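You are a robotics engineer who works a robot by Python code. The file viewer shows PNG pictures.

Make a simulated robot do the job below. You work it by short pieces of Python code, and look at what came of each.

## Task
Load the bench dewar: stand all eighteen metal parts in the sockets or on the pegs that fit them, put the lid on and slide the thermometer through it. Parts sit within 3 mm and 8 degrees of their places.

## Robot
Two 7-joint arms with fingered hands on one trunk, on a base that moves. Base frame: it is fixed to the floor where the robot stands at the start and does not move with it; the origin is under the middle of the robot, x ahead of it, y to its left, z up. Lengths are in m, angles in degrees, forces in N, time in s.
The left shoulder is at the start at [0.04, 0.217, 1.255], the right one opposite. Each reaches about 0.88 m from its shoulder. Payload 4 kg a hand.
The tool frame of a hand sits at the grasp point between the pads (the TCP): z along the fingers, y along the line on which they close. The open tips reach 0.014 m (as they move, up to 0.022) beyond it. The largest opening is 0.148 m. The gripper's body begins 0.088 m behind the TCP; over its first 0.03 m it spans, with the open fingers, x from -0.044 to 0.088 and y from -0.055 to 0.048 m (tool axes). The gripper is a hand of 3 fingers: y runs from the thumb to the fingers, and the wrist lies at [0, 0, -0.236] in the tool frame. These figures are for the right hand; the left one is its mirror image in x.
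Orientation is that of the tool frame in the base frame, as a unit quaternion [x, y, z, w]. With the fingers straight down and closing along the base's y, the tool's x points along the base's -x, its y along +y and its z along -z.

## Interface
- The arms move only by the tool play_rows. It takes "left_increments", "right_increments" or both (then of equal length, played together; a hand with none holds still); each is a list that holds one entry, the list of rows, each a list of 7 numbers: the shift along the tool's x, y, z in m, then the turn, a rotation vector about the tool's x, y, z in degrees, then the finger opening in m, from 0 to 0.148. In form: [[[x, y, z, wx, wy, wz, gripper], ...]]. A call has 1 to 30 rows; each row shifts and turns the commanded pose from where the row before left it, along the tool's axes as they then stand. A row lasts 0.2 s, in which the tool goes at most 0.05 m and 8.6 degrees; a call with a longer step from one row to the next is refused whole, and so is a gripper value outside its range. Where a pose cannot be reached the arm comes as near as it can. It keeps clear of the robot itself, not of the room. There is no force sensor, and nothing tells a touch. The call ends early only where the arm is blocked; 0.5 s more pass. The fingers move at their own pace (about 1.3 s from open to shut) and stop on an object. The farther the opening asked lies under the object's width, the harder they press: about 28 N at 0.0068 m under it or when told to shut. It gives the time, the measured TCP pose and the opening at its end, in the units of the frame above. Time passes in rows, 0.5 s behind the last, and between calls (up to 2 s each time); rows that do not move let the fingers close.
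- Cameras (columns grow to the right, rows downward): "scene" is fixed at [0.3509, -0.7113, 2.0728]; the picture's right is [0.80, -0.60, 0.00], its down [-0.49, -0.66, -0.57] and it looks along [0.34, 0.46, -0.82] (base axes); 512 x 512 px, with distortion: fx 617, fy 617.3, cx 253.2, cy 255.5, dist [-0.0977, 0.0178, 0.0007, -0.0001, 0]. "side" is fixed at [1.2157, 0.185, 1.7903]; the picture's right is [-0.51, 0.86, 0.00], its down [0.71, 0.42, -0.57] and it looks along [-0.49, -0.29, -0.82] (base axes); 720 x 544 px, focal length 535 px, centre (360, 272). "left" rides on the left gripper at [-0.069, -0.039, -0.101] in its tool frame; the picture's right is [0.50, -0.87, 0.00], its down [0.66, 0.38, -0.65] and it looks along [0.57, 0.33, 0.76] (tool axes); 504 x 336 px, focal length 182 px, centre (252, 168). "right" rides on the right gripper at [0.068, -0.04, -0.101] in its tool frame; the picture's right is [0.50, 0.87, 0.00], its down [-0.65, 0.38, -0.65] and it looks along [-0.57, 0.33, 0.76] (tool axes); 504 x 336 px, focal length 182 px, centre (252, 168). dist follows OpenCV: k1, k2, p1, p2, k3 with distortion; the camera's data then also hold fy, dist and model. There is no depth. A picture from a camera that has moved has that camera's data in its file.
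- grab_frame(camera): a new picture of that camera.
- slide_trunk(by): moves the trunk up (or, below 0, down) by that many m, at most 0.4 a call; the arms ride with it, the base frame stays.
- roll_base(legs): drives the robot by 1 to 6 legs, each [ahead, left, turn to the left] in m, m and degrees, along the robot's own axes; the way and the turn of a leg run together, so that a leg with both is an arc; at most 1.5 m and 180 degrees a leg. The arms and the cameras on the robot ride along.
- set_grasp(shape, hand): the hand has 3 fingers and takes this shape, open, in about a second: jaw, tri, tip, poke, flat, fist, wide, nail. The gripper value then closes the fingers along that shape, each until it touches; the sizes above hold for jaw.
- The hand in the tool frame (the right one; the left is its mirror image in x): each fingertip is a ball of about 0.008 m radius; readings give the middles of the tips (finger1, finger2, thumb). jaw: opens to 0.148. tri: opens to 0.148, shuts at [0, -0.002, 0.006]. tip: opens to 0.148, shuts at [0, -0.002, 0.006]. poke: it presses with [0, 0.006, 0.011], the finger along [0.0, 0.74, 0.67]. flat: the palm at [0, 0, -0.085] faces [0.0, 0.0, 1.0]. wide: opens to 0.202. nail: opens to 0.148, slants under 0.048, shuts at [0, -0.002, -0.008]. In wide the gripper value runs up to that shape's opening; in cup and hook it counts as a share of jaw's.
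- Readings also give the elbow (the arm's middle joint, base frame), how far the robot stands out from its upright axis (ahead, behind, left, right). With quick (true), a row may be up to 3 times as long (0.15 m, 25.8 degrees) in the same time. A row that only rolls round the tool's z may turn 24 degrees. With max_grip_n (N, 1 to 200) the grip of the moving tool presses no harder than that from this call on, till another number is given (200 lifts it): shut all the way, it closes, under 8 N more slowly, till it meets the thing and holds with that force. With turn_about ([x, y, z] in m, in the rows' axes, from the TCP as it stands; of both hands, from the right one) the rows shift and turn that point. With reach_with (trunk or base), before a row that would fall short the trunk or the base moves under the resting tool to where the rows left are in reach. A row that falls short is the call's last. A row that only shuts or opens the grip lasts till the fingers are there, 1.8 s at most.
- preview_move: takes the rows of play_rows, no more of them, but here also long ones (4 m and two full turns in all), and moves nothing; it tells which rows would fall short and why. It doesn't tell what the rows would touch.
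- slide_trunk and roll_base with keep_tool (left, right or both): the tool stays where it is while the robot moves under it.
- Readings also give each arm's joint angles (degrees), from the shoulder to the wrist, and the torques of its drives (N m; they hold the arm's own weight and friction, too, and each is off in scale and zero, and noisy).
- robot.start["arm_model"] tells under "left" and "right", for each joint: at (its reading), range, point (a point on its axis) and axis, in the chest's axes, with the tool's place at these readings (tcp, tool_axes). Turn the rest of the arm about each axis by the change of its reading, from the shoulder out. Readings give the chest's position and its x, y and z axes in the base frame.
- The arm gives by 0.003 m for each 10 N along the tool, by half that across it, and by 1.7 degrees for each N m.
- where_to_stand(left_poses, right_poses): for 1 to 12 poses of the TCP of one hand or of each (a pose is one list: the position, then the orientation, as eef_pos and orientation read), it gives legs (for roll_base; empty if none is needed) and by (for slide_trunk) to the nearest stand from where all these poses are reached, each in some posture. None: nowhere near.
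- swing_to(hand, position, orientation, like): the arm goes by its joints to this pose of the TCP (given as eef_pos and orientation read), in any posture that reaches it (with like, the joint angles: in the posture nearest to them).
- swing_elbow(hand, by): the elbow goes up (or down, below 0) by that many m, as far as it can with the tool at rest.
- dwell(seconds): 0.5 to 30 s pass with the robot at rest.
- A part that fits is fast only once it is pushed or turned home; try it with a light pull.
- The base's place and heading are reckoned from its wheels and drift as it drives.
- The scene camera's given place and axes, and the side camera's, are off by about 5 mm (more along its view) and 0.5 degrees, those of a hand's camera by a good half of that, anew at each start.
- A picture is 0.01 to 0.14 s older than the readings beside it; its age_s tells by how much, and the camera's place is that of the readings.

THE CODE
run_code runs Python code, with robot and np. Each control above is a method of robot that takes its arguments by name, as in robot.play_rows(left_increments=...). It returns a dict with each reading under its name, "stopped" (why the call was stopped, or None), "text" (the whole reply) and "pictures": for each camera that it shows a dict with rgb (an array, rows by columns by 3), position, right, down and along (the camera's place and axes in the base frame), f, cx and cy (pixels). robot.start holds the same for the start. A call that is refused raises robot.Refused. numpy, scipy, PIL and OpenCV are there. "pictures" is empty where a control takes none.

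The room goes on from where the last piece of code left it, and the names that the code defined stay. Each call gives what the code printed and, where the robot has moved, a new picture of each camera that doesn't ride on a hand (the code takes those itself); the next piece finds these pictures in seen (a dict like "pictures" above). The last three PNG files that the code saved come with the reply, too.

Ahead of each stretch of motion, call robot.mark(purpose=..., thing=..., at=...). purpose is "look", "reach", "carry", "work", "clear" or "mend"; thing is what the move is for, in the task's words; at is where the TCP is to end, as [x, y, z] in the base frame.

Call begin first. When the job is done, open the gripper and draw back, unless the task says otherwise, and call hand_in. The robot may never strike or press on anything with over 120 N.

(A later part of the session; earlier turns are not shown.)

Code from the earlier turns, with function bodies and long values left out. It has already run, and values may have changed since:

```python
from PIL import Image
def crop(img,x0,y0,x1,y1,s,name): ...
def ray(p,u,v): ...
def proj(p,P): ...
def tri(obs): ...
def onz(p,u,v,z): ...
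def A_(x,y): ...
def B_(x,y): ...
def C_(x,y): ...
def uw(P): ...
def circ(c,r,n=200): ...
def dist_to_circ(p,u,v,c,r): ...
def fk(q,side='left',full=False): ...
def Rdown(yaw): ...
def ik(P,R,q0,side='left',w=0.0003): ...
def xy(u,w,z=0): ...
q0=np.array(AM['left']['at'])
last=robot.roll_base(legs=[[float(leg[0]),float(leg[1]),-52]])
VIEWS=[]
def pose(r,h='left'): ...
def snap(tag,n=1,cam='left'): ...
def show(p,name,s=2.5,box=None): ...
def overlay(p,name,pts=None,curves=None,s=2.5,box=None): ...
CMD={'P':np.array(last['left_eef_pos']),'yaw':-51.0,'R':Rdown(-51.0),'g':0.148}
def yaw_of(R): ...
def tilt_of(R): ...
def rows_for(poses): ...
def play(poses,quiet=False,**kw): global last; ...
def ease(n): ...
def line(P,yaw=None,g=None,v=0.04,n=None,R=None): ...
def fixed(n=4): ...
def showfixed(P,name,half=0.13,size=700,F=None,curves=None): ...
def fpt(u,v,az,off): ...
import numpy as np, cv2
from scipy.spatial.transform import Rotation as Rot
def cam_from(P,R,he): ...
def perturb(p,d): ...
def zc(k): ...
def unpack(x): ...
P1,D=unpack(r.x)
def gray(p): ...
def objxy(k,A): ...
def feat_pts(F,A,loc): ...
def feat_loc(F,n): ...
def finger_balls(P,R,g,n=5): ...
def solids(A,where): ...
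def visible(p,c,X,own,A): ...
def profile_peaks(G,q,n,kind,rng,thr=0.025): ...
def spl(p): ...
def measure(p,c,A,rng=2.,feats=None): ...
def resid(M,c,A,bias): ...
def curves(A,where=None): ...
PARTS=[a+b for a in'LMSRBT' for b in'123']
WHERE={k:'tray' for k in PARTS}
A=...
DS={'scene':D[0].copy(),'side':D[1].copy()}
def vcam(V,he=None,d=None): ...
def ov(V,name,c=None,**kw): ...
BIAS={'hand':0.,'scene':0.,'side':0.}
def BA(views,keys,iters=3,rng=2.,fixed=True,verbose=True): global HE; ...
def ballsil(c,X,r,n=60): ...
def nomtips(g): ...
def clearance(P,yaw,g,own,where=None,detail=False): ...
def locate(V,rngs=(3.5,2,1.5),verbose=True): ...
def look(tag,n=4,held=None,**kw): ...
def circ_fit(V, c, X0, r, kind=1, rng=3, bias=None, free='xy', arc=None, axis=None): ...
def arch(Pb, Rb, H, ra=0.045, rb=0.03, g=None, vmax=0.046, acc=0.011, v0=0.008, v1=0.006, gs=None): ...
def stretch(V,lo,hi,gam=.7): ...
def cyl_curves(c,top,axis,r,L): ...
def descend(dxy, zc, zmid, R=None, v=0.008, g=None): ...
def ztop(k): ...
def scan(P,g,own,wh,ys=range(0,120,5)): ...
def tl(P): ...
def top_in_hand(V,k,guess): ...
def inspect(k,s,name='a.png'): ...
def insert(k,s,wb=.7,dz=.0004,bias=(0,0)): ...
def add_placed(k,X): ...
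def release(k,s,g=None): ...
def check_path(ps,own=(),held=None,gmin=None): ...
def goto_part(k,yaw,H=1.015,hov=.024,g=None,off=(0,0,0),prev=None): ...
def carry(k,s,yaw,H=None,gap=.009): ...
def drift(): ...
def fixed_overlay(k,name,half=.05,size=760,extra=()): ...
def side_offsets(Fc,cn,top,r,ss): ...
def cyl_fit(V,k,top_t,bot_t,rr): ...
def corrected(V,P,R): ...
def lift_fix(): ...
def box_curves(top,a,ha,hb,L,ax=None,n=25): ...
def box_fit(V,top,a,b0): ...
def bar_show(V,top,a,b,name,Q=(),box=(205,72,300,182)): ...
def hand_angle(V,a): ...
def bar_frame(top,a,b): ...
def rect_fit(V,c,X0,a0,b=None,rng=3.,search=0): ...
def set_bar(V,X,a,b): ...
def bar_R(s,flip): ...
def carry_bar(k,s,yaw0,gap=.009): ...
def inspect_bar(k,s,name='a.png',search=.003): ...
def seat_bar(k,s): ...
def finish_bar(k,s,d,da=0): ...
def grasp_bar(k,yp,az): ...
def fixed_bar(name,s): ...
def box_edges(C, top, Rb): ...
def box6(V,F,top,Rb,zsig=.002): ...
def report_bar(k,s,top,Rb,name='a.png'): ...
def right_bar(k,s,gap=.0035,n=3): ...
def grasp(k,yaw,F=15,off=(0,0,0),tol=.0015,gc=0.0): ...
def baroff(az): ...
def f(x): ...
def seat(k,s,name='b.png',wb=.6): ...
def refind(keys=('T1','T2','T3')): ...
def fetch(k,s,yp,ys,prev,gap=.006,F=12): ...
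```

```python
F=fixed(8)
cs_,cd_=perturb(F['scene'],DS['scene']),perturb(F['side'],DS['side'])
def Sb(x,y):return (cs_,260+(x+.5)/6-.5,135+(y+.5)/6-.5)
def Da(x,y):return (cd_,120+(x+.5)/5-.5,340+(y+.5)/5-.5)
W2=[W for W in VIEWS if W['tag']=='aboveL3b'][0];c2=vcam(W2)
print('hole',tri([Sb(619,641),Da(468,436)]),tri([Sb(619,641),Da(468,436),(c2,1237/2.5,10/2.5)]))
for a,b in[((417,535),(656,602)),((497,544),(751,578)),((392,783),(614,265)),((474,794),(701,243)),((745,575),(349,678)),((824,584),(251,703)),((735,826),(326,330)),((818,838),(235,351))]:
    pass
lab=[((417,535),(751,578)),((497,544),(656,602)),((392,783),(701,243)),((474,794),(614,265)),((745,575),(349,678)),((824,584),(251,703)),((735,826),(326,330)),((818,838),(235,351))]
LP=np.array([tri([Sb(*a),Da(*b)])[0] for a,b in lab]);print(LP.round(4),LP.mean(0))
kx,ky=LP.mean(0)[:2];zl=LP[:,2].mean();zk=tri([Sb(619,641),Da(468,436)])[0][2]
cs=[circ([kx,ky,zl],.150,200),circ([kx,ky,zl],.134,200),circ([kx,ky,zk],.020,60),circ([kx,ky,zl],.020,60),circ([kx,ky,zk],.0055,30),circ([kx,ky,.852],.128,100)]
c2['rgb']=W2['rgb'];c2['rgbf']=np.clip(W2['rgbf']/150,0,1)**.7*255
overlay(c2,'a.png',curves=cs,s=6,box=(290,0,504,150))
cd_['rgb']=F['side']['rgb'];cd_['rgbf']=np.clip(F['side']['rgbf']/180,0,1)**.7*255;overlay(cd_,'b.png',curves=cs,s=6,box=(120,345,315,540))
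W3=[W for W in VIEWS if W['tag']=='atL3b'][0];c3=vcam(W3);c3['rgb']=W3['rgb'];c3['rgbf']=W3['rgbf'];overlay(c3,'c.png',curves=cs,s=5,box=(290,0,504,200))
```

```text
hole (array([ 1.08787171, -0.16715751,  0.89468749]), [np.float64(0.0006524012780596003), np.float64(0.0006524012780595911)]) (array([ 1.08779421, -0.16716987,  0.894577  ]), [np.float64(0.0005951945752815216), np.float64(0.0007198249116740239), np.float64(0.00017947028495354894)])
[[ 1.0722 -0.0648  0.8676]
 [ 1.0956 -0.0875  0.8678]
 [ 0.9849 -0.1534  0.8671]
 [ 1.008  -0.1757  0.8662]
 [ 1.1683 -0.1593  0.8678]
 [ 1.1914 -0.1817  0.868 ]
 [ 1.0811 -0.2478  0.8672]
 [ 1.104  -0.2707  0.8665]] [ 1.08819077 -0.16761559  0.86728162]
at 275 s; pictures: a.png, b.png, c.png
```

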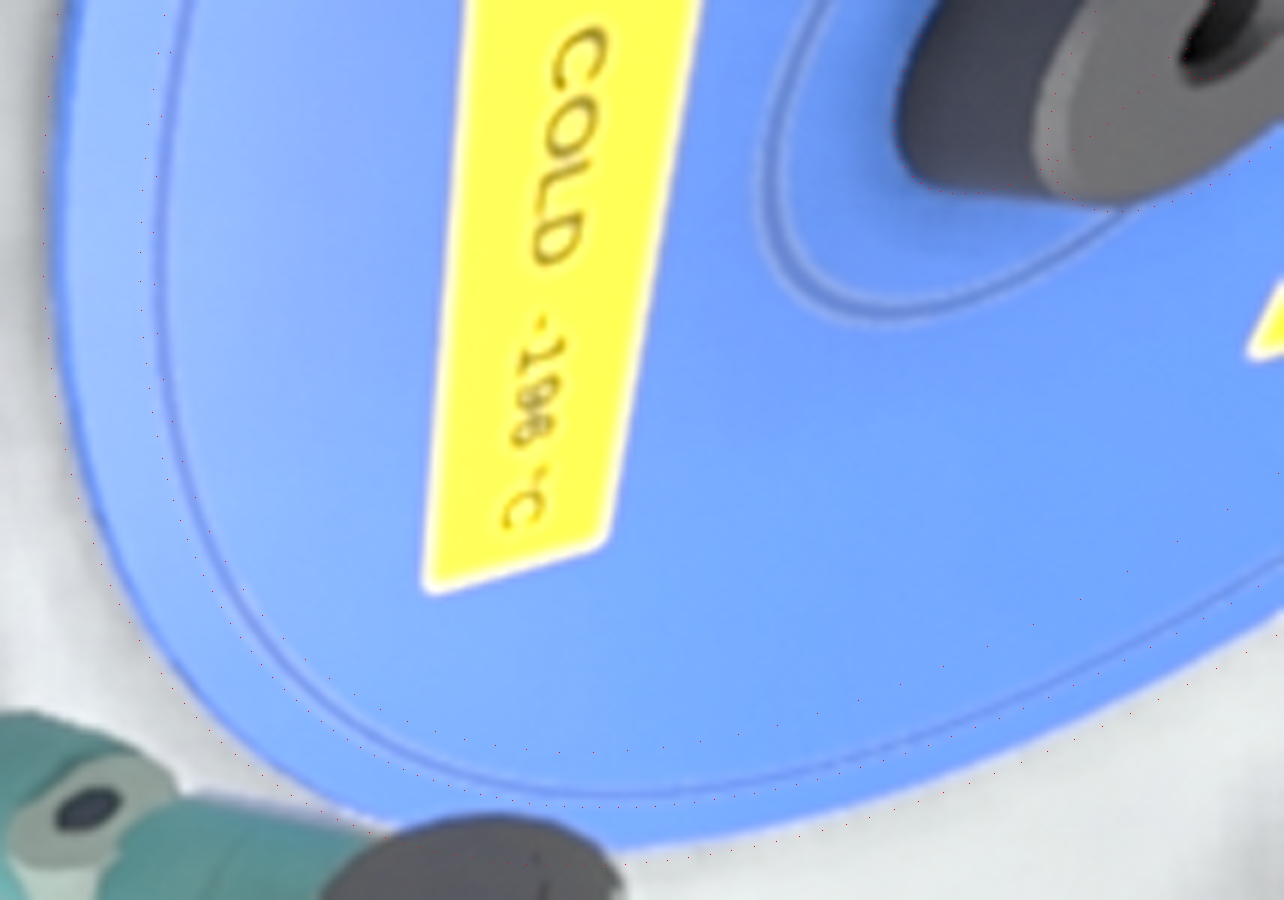

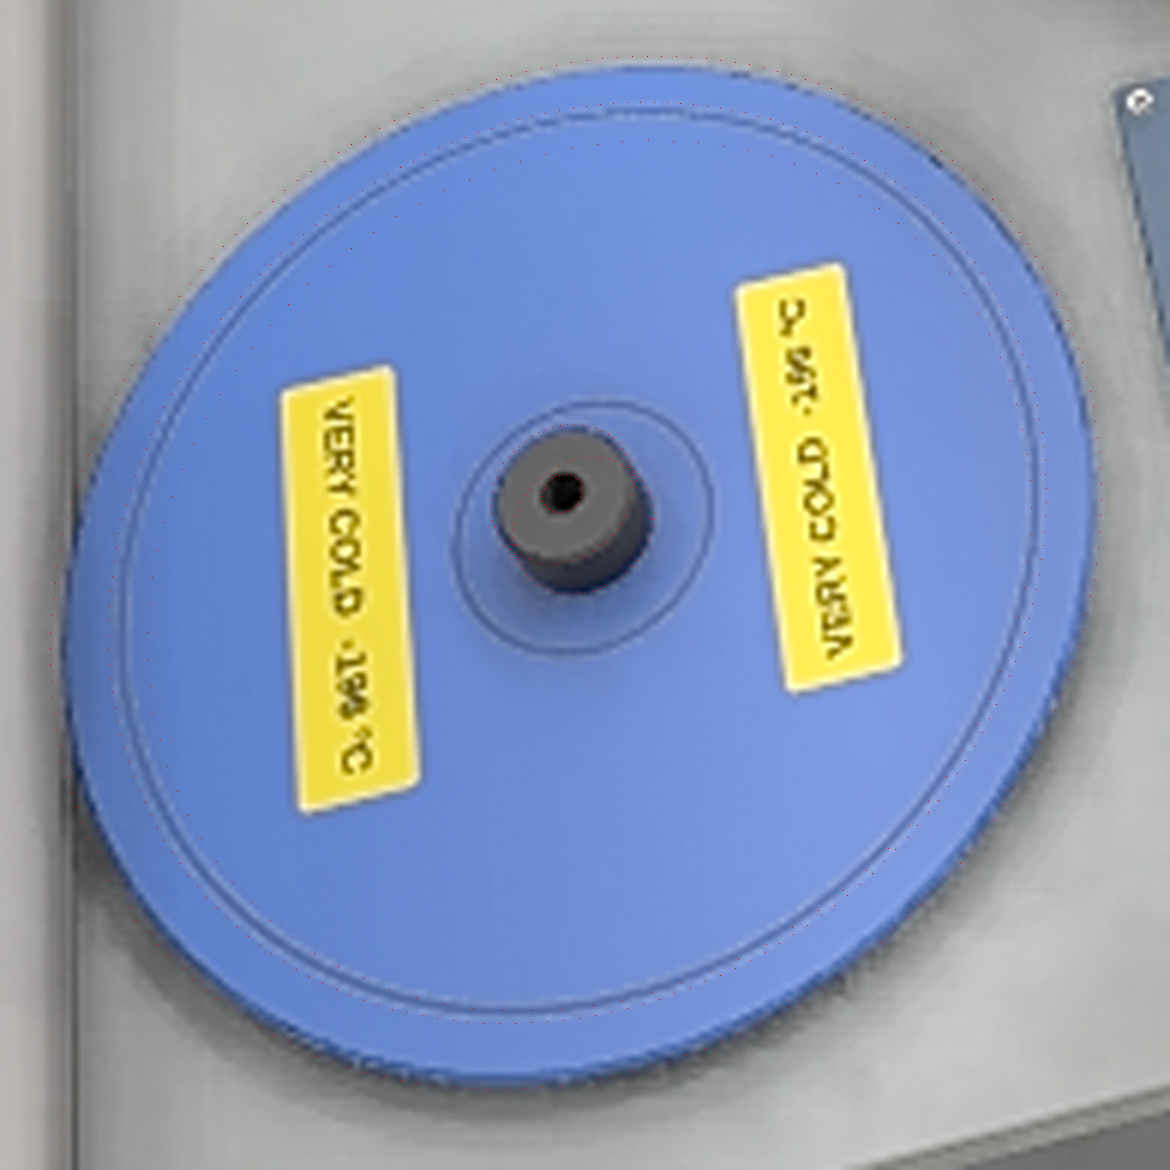

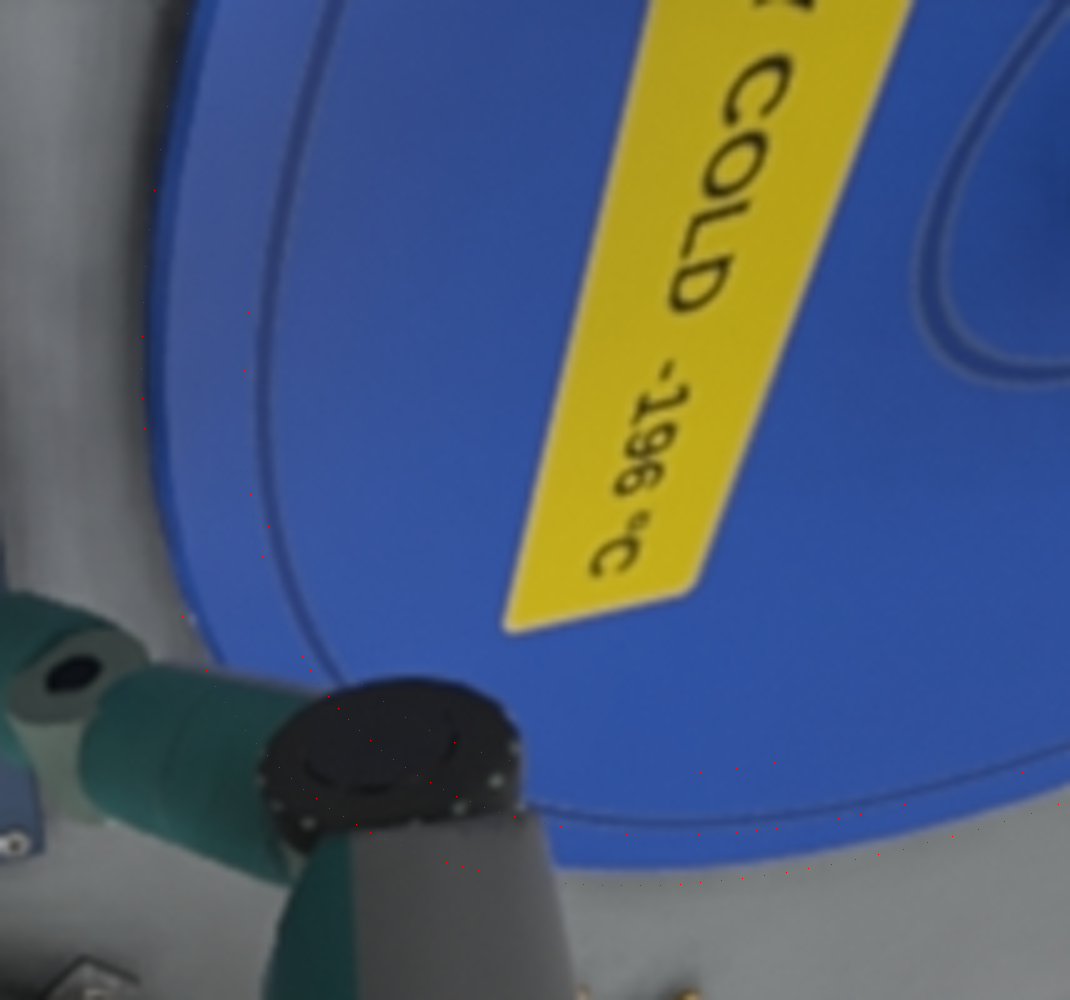

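```python
A.update(lid_x=1.0881,lid_y=-.1674,z_lid=.8673,z_knob=.8946)
for(u0,w0,h) in[(.39,.135,-79),(.40,.135,-82),(.41,.135,-80)]:
    c=xy(u0,w0,1.255);Rb=Rot.from_euler('z',h,degrees=True).as_matrix();print(u0,w0,h)
    for nm,P in[('knob',[1.088,-.1674,.885]),('knobup',[1.08,-.167,1.03]),('dew',[.6945,-.168,.99]),('dewup',[.6945,-.168,1.17]),('th',[1.036,.085,1.0]),('thup',[1.036,.085,1.12])]:
        q,e,a=ik(Rb.T@(np.array(P)-c)-[.005,0,0],Rdown(10-h),q0);print('  ',nm,q.round(0),round(e,4),round(a,1))
robot.mark(purpose="reach",thing="lid",at=[1.088,-.1674,.887])
ps=arch([.93,-.14,1.02],Rdown(10),1.035,ra=.04,rb=.014,g=.058,gs=CMD['g'])
assert check_path(ps,['T1','pT1'])>.002
play(ps)
V=look('toLid');ov(V,'a.png',s=3,box=(20,0,480,280))
F=fixed(10);ims=[]
for cn in F:
    p=perturb(F[cn],DS[cn]);p['rgb']=F[cn]['rgb'];p['rgbf']=F[cn]['rgbf'];P=np.array([A['dew_x'],A['dew_y'],.94]);q=proj(p,P)[0];h=int(.135/((P-p['position'])@p['along'])*p['f']);x0,y0=int(q[0]-h),int(q[1]-h)
    ims.append(cv2.resize(overlay(p,None,s=780/(2*h),box=(x0,y0,x0+2*h,y0+2*h)),(780,780)))
Image.fromarray(np.hstack(ims)).save('b.png')
for k in PARTS:
    so,sa=objxy(WHERE[k],A);X0=np.r_[so,.950];o=[]
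    for cn in F:
        c=perturb(F[cn],DS[cn])
        if k[0]=='R':X,a,res,n=rect_fit(F[cn],c,X0,sa,rng=1.5);o.append((((X-X0)[:2]*1e3).round(1).tolist(),round(float(np.degrees(a-sa)),1),n))
        else:X,res,n=circ_fit(F[cn],c,X0,A['r'+k[0]],bias=BIAS[cn],rng=1.5);o.append((((X-X0)[:2]*1e3).round(1).tolist(),n))
    print(k,WHERE[k],o)
```

```text
0.39 0.135 -79
   knob [  69.   60.  -82.   42. -116.   91.  -47.] 0.0 0.0
   knobup [  91.   67.  -89.   54. -127.  112.  -50.] 0.0 0.0
   dew [  68.   53.  -67.  123. -143.  127.   21.] 0.0 0.0
   dewup [  95.   50.  -66.  117. -134.  148.    9.] 0.0 0.0
   th [ 104.  110. -102.  102. -131.  113.  -45.] 0.0 0.0
   thup [  93.  106.  -73.   99. -143.  142.  -63.] 0.0 0.0
0.4 0.135 -82
   knob [  68.   65.  -83.   47. -114.   89.  -43.] 0.0 0.0
   knobup [  91.   71.  -90.   58. -127.  112.  -48.] 0.0 0.0
   dew [  67.   55.  -67.  125. -142.  125.   24.] 0.0 0.0
   dewup [  95.   53.  -66.  118. -134.  149.   11.] 0.0 0.0
   th [ 104.  114. -101.  104. -133.  115.  -45.] 0.0 0.0
   thup [  92.  110.  -72.  101. -142.  141.  -61.] 0.0 0.0
0.41 0.135 -80
   knob [  69.   61.  -82.   45. -116.   90.  -43.] 0.0 0.0
   knobup [  90.   67.  -89.   57. -127.  112.  -47.] 0.0 0.0
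   dew [  67.   51.  -66.  122. -145.  128.   21.] 0.0 0.0
   dewup [  94.   48.  -66.  115. -135.  149.   10.] 0.0 0.0
   th [ 104.  110. -102.  105. -132.  113.  -42.] 0.0 0.0
   thup [  94.  106.  -74.  102. -143.  143.  -60.] 0.0 0.0
  path 12 rows, min clearance 8.2 ('L2', 0)
n 12 stopped None P [ 0.9318 -0.1396  1.0213] err mm [1.8 0.4 1.3] rot [ 0.    0.   -0.13] grip 0.0567 q [91.1, 33.5, -90.6, 64.1, -124.9, 110.0, -34.1]
toLid pts 170 res 0.14 d [ 0.  -0.   0.5] [ 0.14  0.05 -0.01] sd [0.64 0.55 0.75] true [ 0.9318 -0.1396  1.0218] true-cmd [1.8 0.4 1.8] [ 0.14  0.05 -0.14] tilt [-0.05  0.14]
L1 sL3 [([-0.2, 0.0], 48), ([3.4, -2.5], 26)]
L2 sL1 [([-0.6, 0.0], 48), ([-3.2, -2.1], 22)]
L3 sL2 [([-0.0, -0.4], 48), ([-0.2, -0.3], 48)]
M1 sM1 [([-0.0, 0.4], 48), ([0.0, 0.0], 0)]
M2 sM2 [([-0.4, -0.5], 48), ([-0.3, -0.3], 48)]
M3 sM3 [([-0.4, -0.4], 48), ([0.4, -1.8], 18)]
S1 sS1 [([-0.8, -0.5], 48), ([-0.8, -0.3], 48)]
S2 sS2 [([-0.7, 0.2], 48), ([-0.6, 0.4], 48)]
S3 sS3 [([0.4, -0.0], 48), ([0.1, 0.2], 33)]
R1 sR1 [([-1.2, -0.5], 6.1, 40), ([-0.5, -0.4], -0.2, 40)]
R2 sR3 [([-0.6, 1.0], -1.0, 30), ([-0.8, 0.2], -0.2, 26)]
R3 sR2 [([0.3, 0.7], 4.8, 36), ([0.4, -0.0], 3.5, 22)]
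B1 pB2 [([0.2, 0.6], 48), ([-0.3, 0.4], 48)]
B2 pB1 [([0.2, -0.2], 47), ([0.8, -2.1], 20)]
B3 pB3 [([-0.0, 0.4], 48), ([-0.3, -0.2], 35)]
T1 pT1 [([0.2, 0.2], 48), ([0.4, -0.6], 24)]
T2 pT2 [([-0.5, -0.2], 48), ([-0.5, -0.6], 48)]
T3 pT3 [([0.0, -0.7], 48), ([-0.7, 0.1], 2)]
at 278 s; pictures: scene, side, a.png, b.png
```

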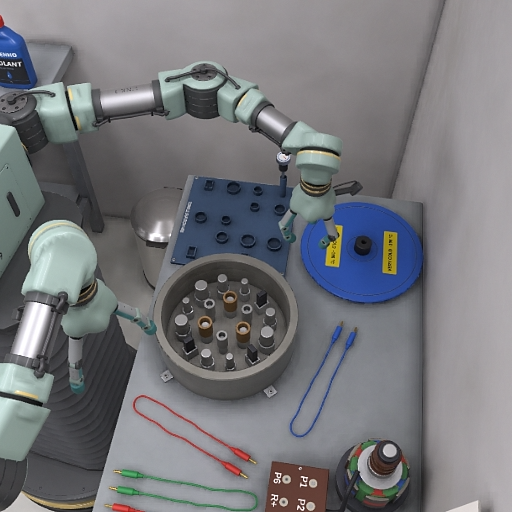

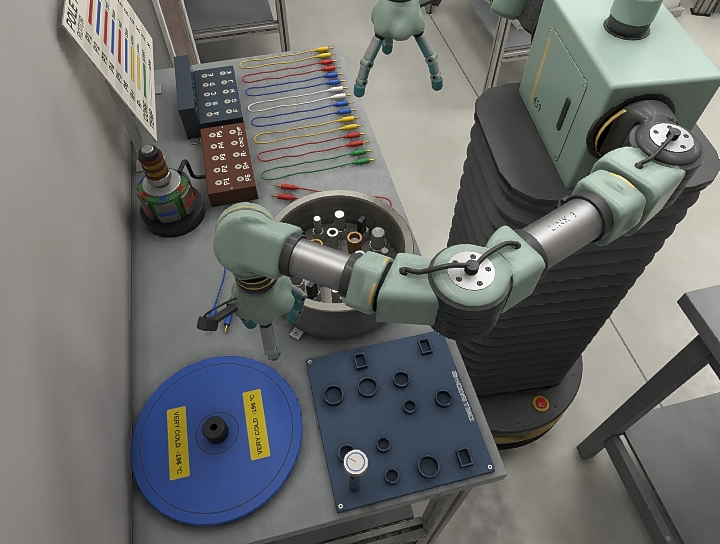

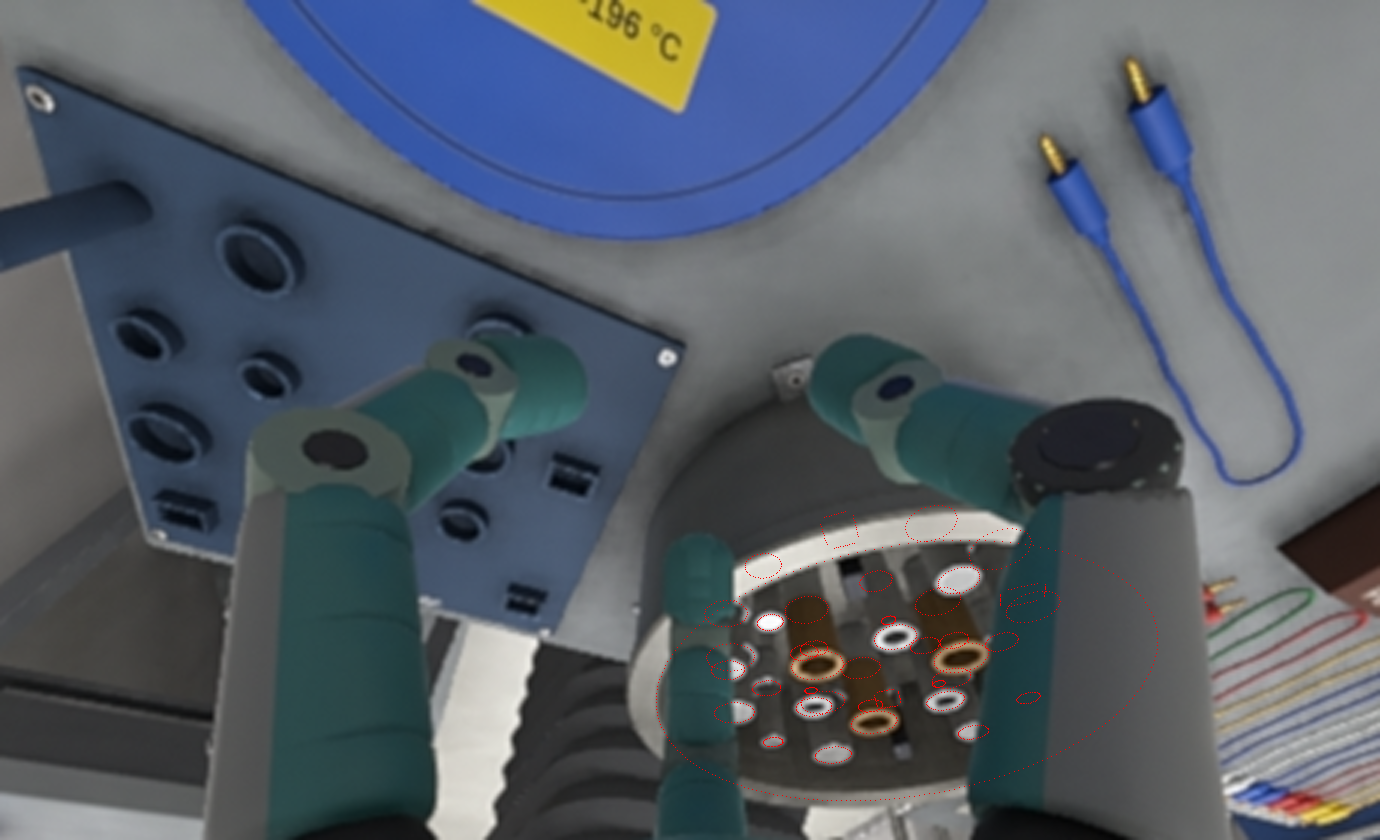

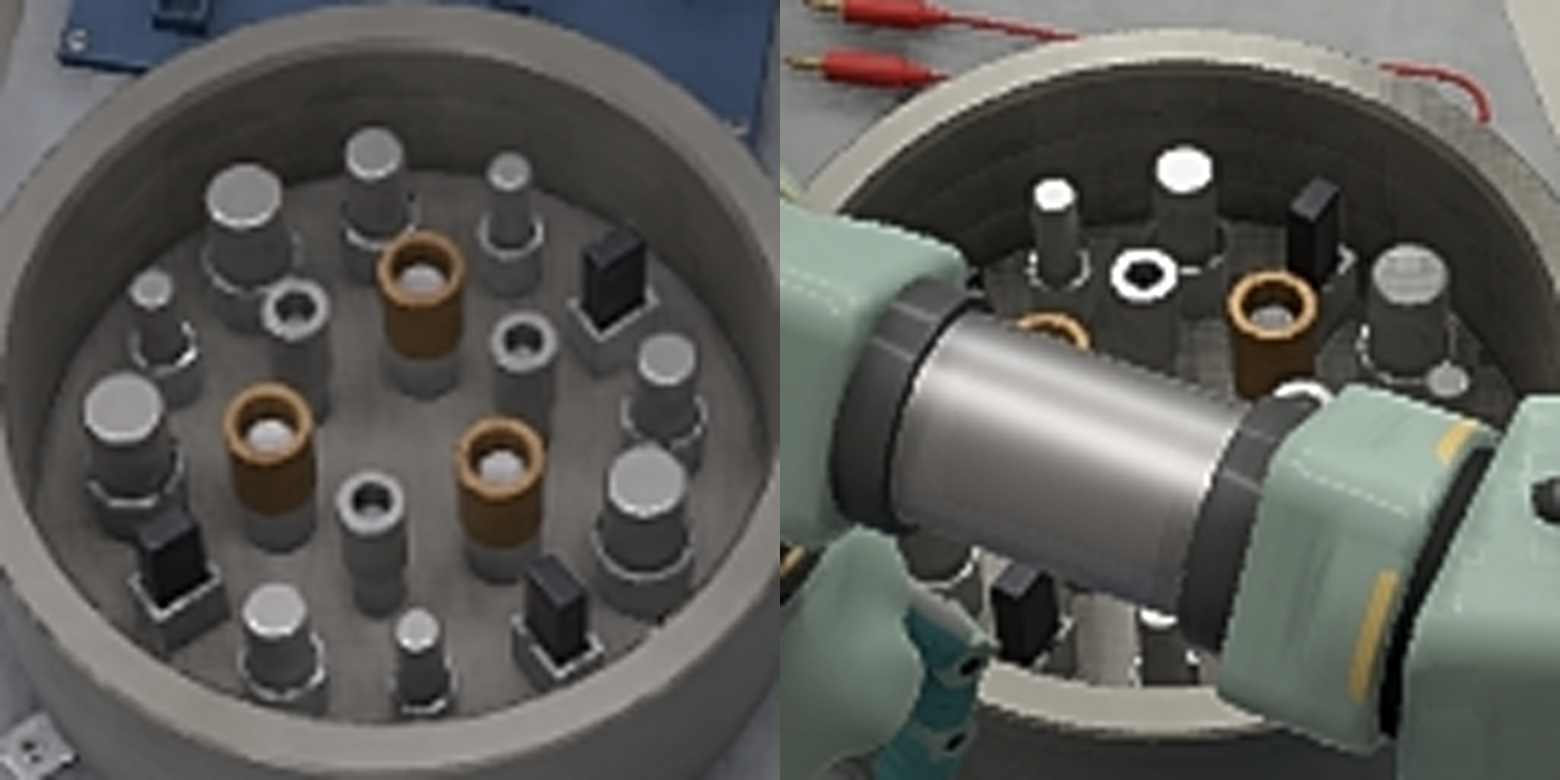

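```python
x0,y0,h0=last['robot x, y, heading'];d=Rot.from_euler('z',-h0,degrees=True).as_matrix()[:2,:2]@(xy(.40,.133)[:2]-[x0,y0])
th=np.radians(-30);Vm=np.array([[np.sin(th)/th,-(1-np.cos(th))/th],[(1-np.cos(th))/th,np.sin(th)/th]]);leg=np.linalg.solve(Vm,d);print(leg)
robot.mark(purpose="reach",thing="lid",at=[1.088,-.1674,.887])
last=robot.roll_base(legs=[[float(leg[0]),float(leg[1]),-30]],keep_tool='left')
print(last['text'])
V=snap('rolled',8);V['where']=dict(WHERE);V['held']=None;V['cmdP']=CMD['P'].copy();V['cmdR']=CMD['R'].copy();V['d']=np.zeros(6)
ov(V,'a.png',s=3,box=(20,0,480,280),extra=[circ([A['lid_x'],A['lid_y'],A['z_lid']],.132,300)]+[circ(P1['screw'+s],.003,20) for s in'ABCD'])
```

```text
[0.0057804 0.0557315]
clock: 282.8
left_eef_pos: [0.9337, -0.1391, 1.0221]
left_orientation: [-0.089, 0.996, 0.001, -0.001]
left_grip_width: 0.0571
left_shape: jaw
left_fingertips: [[-0.0332, 0.0196, 0.0065], [0.032, 0.0186, 0.0059], [0.0001, -0.0361, 0.0059]]
left_joint angles: [87.4, 79.7, -85.3, 101.5, -126.8, 112.5, -14.0]
left_joint torques: [9.77, 2.02, 6.13, 0.58, -0.07, -0.07, -0.37]
left_elbow: [0.9651, 0.1433, 1.2466]
right_eef_pos: [0.2915, -0.1884, 1.1841]
right_orientation: [0.648, 0.761, 0.0, -0.001]
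right_grip_width: 0.1482
right_shape: jaw
right_fingertips: [[0.0701, 0.0409, 0.0058], [-0.0715, 0.0411, 0.0061], [0.0007, -0.0821, 0.0056]]
right_joint angles: [104.8, 36.7, -71.9, 124.5, -112.6, 131.9, 134.8]
right_joint torques: [13.13, -1.49, 5.6, -2.2, 0.02, 0.09, -0.02]
right_elbow: [0.0276, -0.2137, 1.3387]
trunk travel left (down, up): [-0.421, 0.084]
robot x, y, heading: [0.3778, 0.189, -80.9]
stands out: [0.483, 0.276, 0.635, 0.482]
chest position: [0.3804, 0.1798, 1.2505]
chest axes: [[0.16, -0.9871, -0.0039], [0.9871, 0.16, -0.0013], [0.0019, -0.0036, 1.0]]
at 283 s; pictures: scene, side, a.png
```

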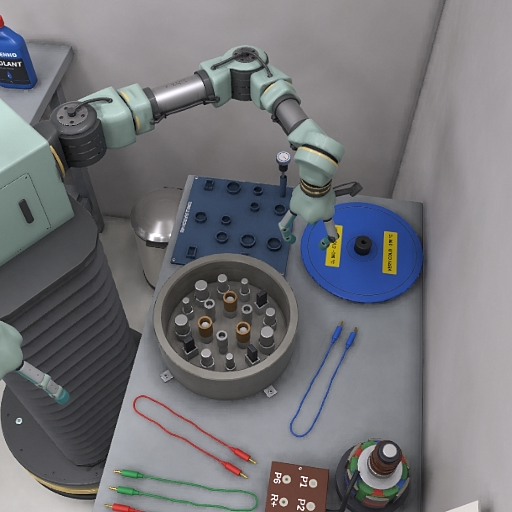

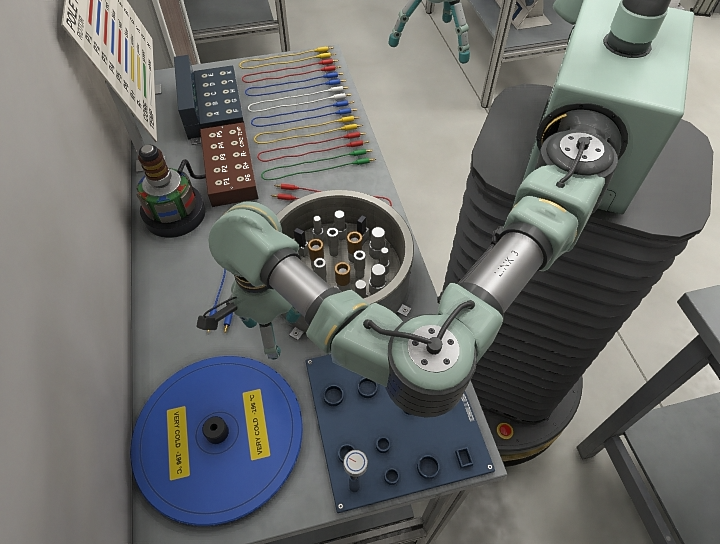

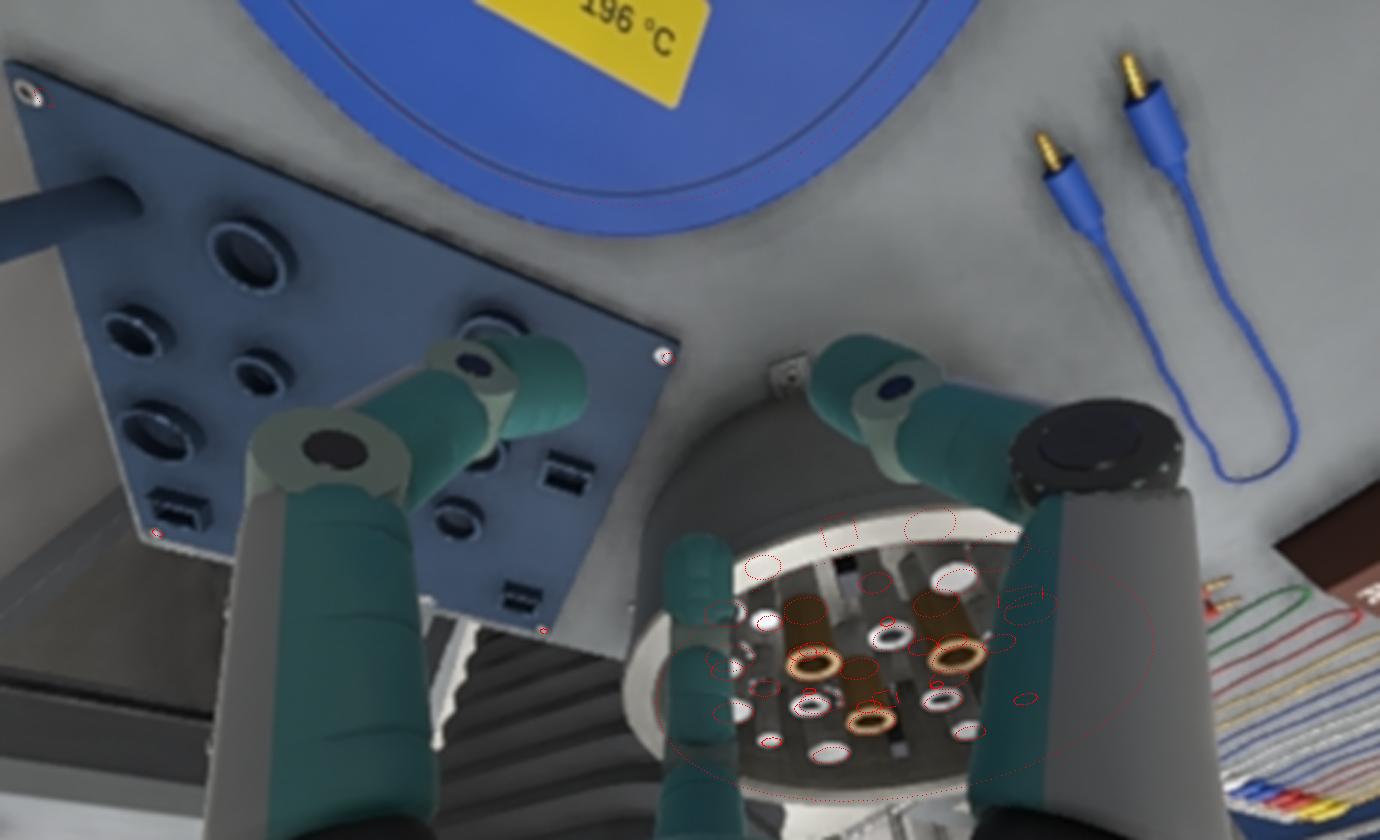

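```python
V=VIEWS[-1];print(V['tag'],V['P'])
r=locate(V)
print(V['Pt'],V['Pt']-CMD['P'],V['Pt']-V['P'],yaw_of(V['Rt']),tilt_of(V['Rt']))
lc=np.array([A['lid_x'],A['lid_y']])
ex=[circ([*lc,.8946],.02,40),circ([*lc,.8946],.0055,20),circ([*lc,.8673],.148,90),circ([*lc,.8673],.132,90)]
ov(V,'a.png',s=2.5,extra=ex)
F=showfixed([*lc,.88],'b.png',half=.2)
Image.fromarray(np.hstack([cv2.resize(F['scene']['rgb'],(816,816)),cv2.resize(F['side']['rgb'],(1080,816))])).save('c.png')
```

```text
rolled [ 0.9337 -0.1391  1.0221]
rolled pts 158 res 0.13 d [-2.9 -1.7  0.3] [ 0.03  0.01 -0.13] sd [0.83 0.75 0.77] true [ 0.9308 -0.1408  1.0224] true-cmd [ 0.8 -0.8  2.4] [0.14 0.13 0.08] tilt [-0.13  0.14]
[ 0.93079066 -0.14077404  1.02235027] [ 0.00079066 -0.00077404  0.00235027] [-0.00290934 -0.00167404  0.00025027] 10.082168823609424 [-0.13321501  0.13812505]
at 283 s; pictures: a.png, b.png, c.png
```

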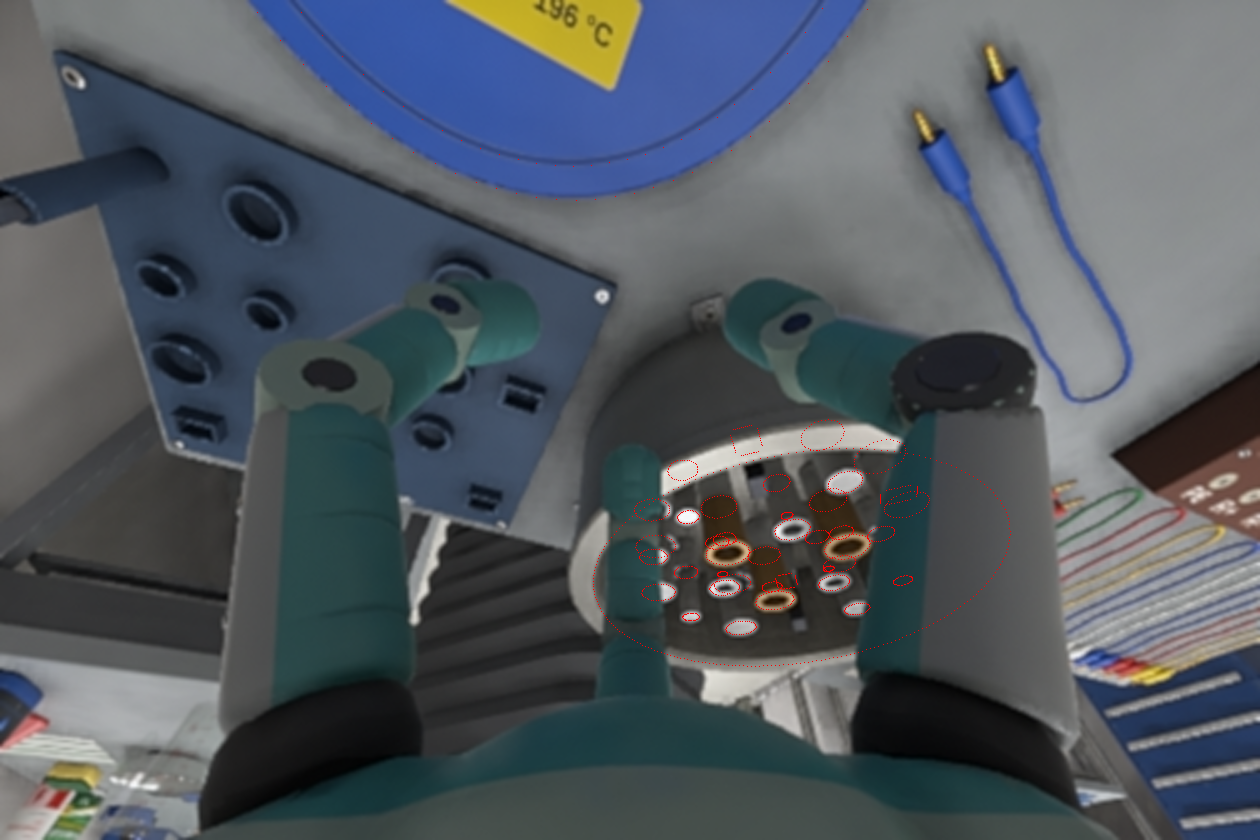

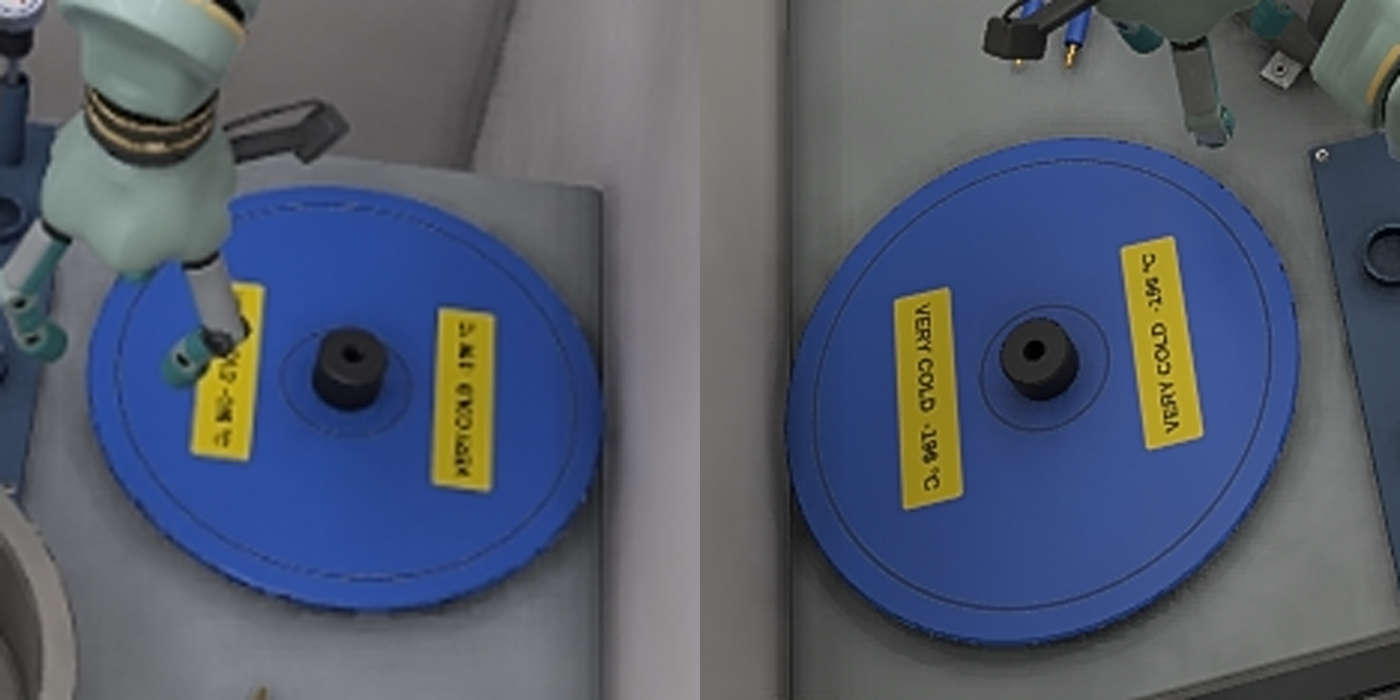

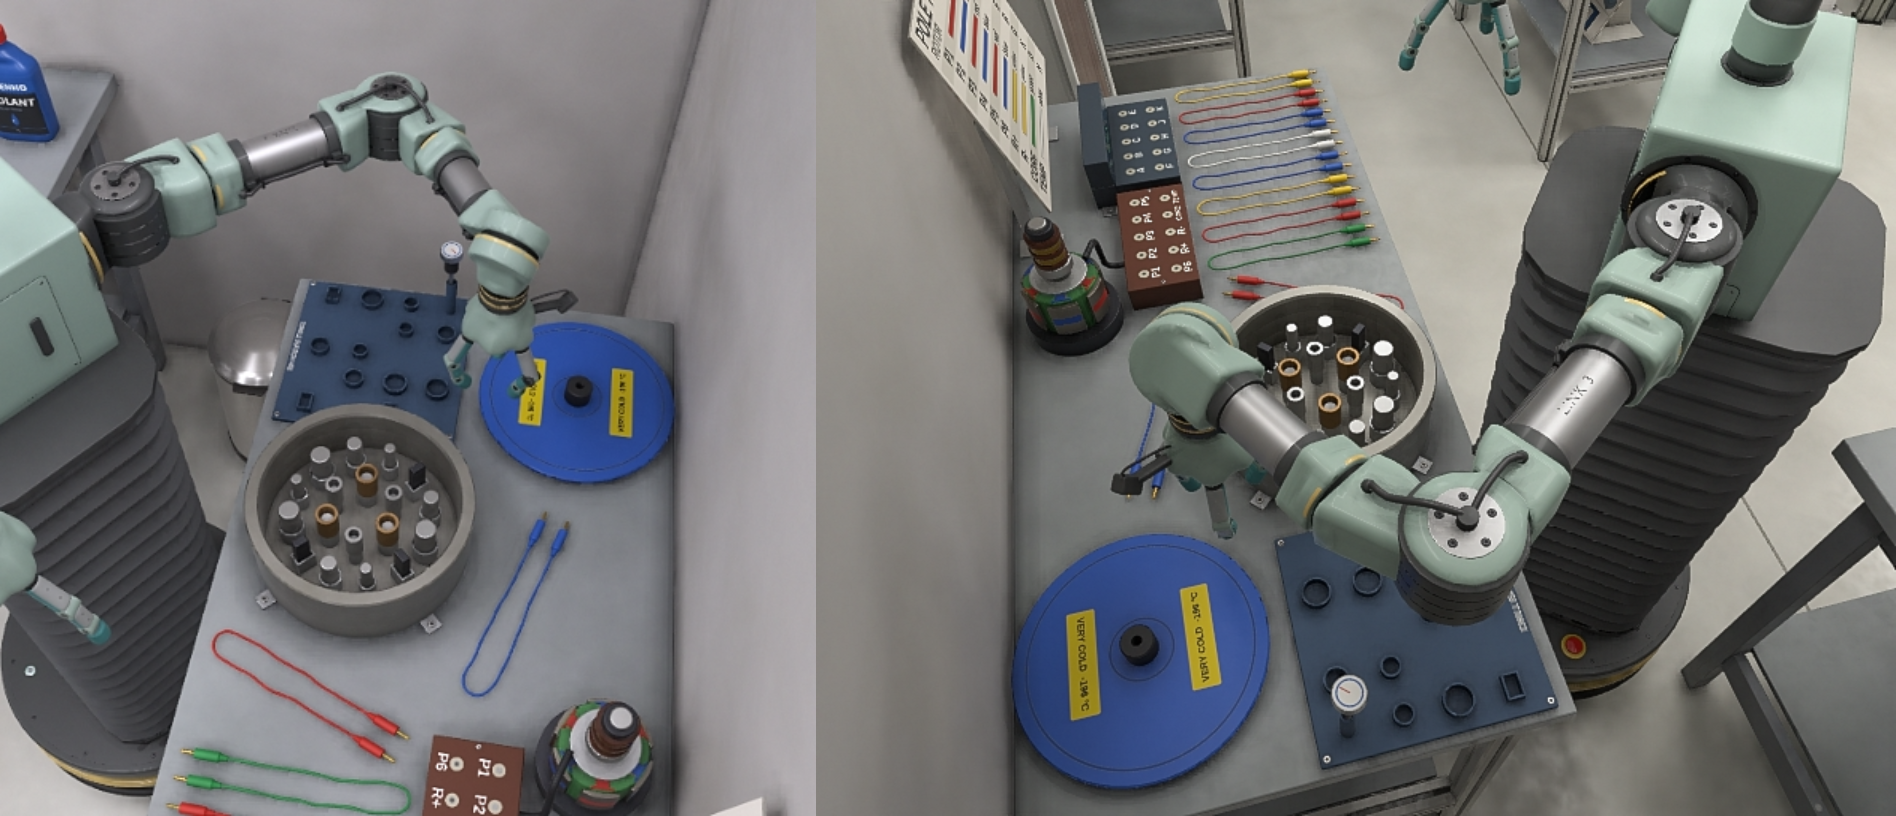

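```python
def bez(ctrl,R=None,g=None,vmax=0.04,acc=0.011,v0=0.008,v1=0.005,g0=None):
    # smooth Bezier path from CMD through control points, speed-profiled rows
    C=np.array([CMD['P']]+[np.array(c,float) for c in ctrl]);t=np.linspace(0,1,600);n=len(C)-1
    from math import comb
    B=sum(comb(n,i)*(t**i*(1-t)**(n-i))[:,None]*C[i] for i in range(n+1))
    s=np.r_[0,np.cumsum(np.linalg.norm(np.diff(B,axis=0),axis=1))];L=s[-1]
    for N in range(1,31):
        k=np.arange(N);v=np.minimum(np.minimum(v0+acc*k,v1+acc*k[::-1]),vmax)
        if v.sum()>=L:break
    else: raise RuntimeError('too long')
    ss=np.cumsum(v)*L/v.sum();R=CMD['R'] if R is None else R;w=Rot.from_matrix(R@CMD['R'].T).as_rotvec();g=CMD['g'] if g is None else g
    return [(np.array([np.interp(x,s,B[:,j]) for j in range(3)]),Rot.from_rotvec(w*min(1,x/L*1.15)).as_matrix()@CMD['R'],g) for x in ss]
Pk=np.array([1.0881,-0.1674,0.887])
off=np.array([.0012,-.0006,.0028])
Ph=Pk-off+[0,0,.034]
ps=bez([[1.03,-0.157,1.015],[*Ph[:2],1.0],Ph])
for p in ps:print(p[0].round(4))
ps2=ps+[(Ph-[0,0,.034],CMD['R'],CMD['g'])]
print(robot.preview_move(left_increments=[rows_for(ps2)])['text'])
```

```text
[ 0.9376 -0.1413  1.0196]
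[ 0.9557 -0.1444  1.0184]
[ 0.9841 -0.1492  1.0154]
[ 1.0215 -0.1556  1.0078]
[ 1.0559 -0.1615  0.9916]
[ 1.0786 -0.1654  0.9635]
[ 1.0856 -0.1666  0.9384]
[ 1.0868 -0.1668  0.923 ]
[ 1.0869 -0.1668  0.9182]
every row is in reach
left fingertips at the last pose, as now bent (base frame): [[1.117, -0.14, 0.88], [1.054, -0.152, 0.88], [1.096, -0.201, 0.88]]
at 283 s; pictures: scene, side
```

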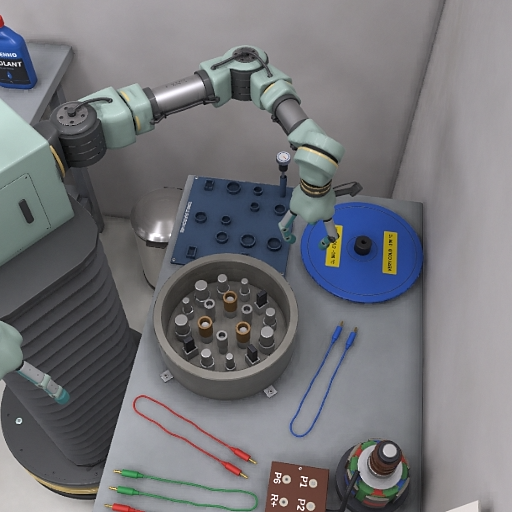

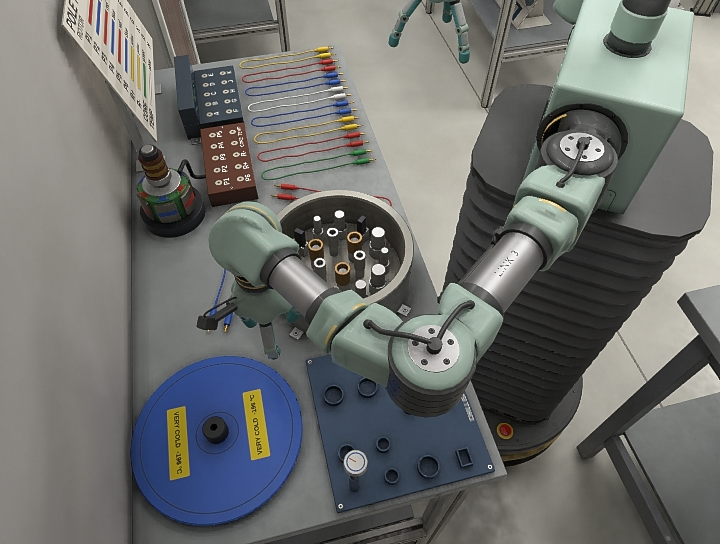

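```python
robot.mark(purpose='reach',thing='lid',at=[1.088,-0.1674,0.887])
play(ps)
V=snap('knob',4);V['d']=np.r_[-.0029,-.0017,.0003,0,0,np.radians(-.13)];V['where']=VIEWS[-2]['where']
ex=[circ([*lc,.8946],.02,40),circ([*lc,.8946],.0055,20),circ([*lc,.8673],.148,90),circ([*lc,.8673],.132,90),circ([*lc,.8673],.035,60)]
ov(V,'a.png',s=2.5,extra=ex)
c=vcam(V)
for z,r,k in[(.8946,.0055,-1),(.8673,.035,2),(.8673,.132,2)]:
    print(r,circ_fit(V,c,[*lc,z],r,kind=k,rng=4))
print(last['left_elbow'],last['left_joint torques'])
```

```text
n 9 stopped None P [ 1.0891 -0.1647  0.9204] err mm [2.2 2.1 2.2] rot [0.1  0.12 0.21] grip 0.0571 q [74.5, 68.1, -84.8, 53.4, -117.5, 94.7, -42.6]
0.0055 (array([ 1.08784296, -0.16660138,  0.8946    ]), 0.31286917515403023, 39)
0.035 (array([ 1.09048468, -0.1678282 ,  0.8673    ]), 0.18769774789256657, 29)
0.132 (array([ 1.08715737, -0.16620509,  0.8673    ]), 0.16027991484203527, 28)
[0.9475, 0.0777, 1.2119] [12.12, 5.83, 3.9, 0.35, -0.14, -0.04, -0.32]
at 286 s; pictures: scene, side, a.png
```

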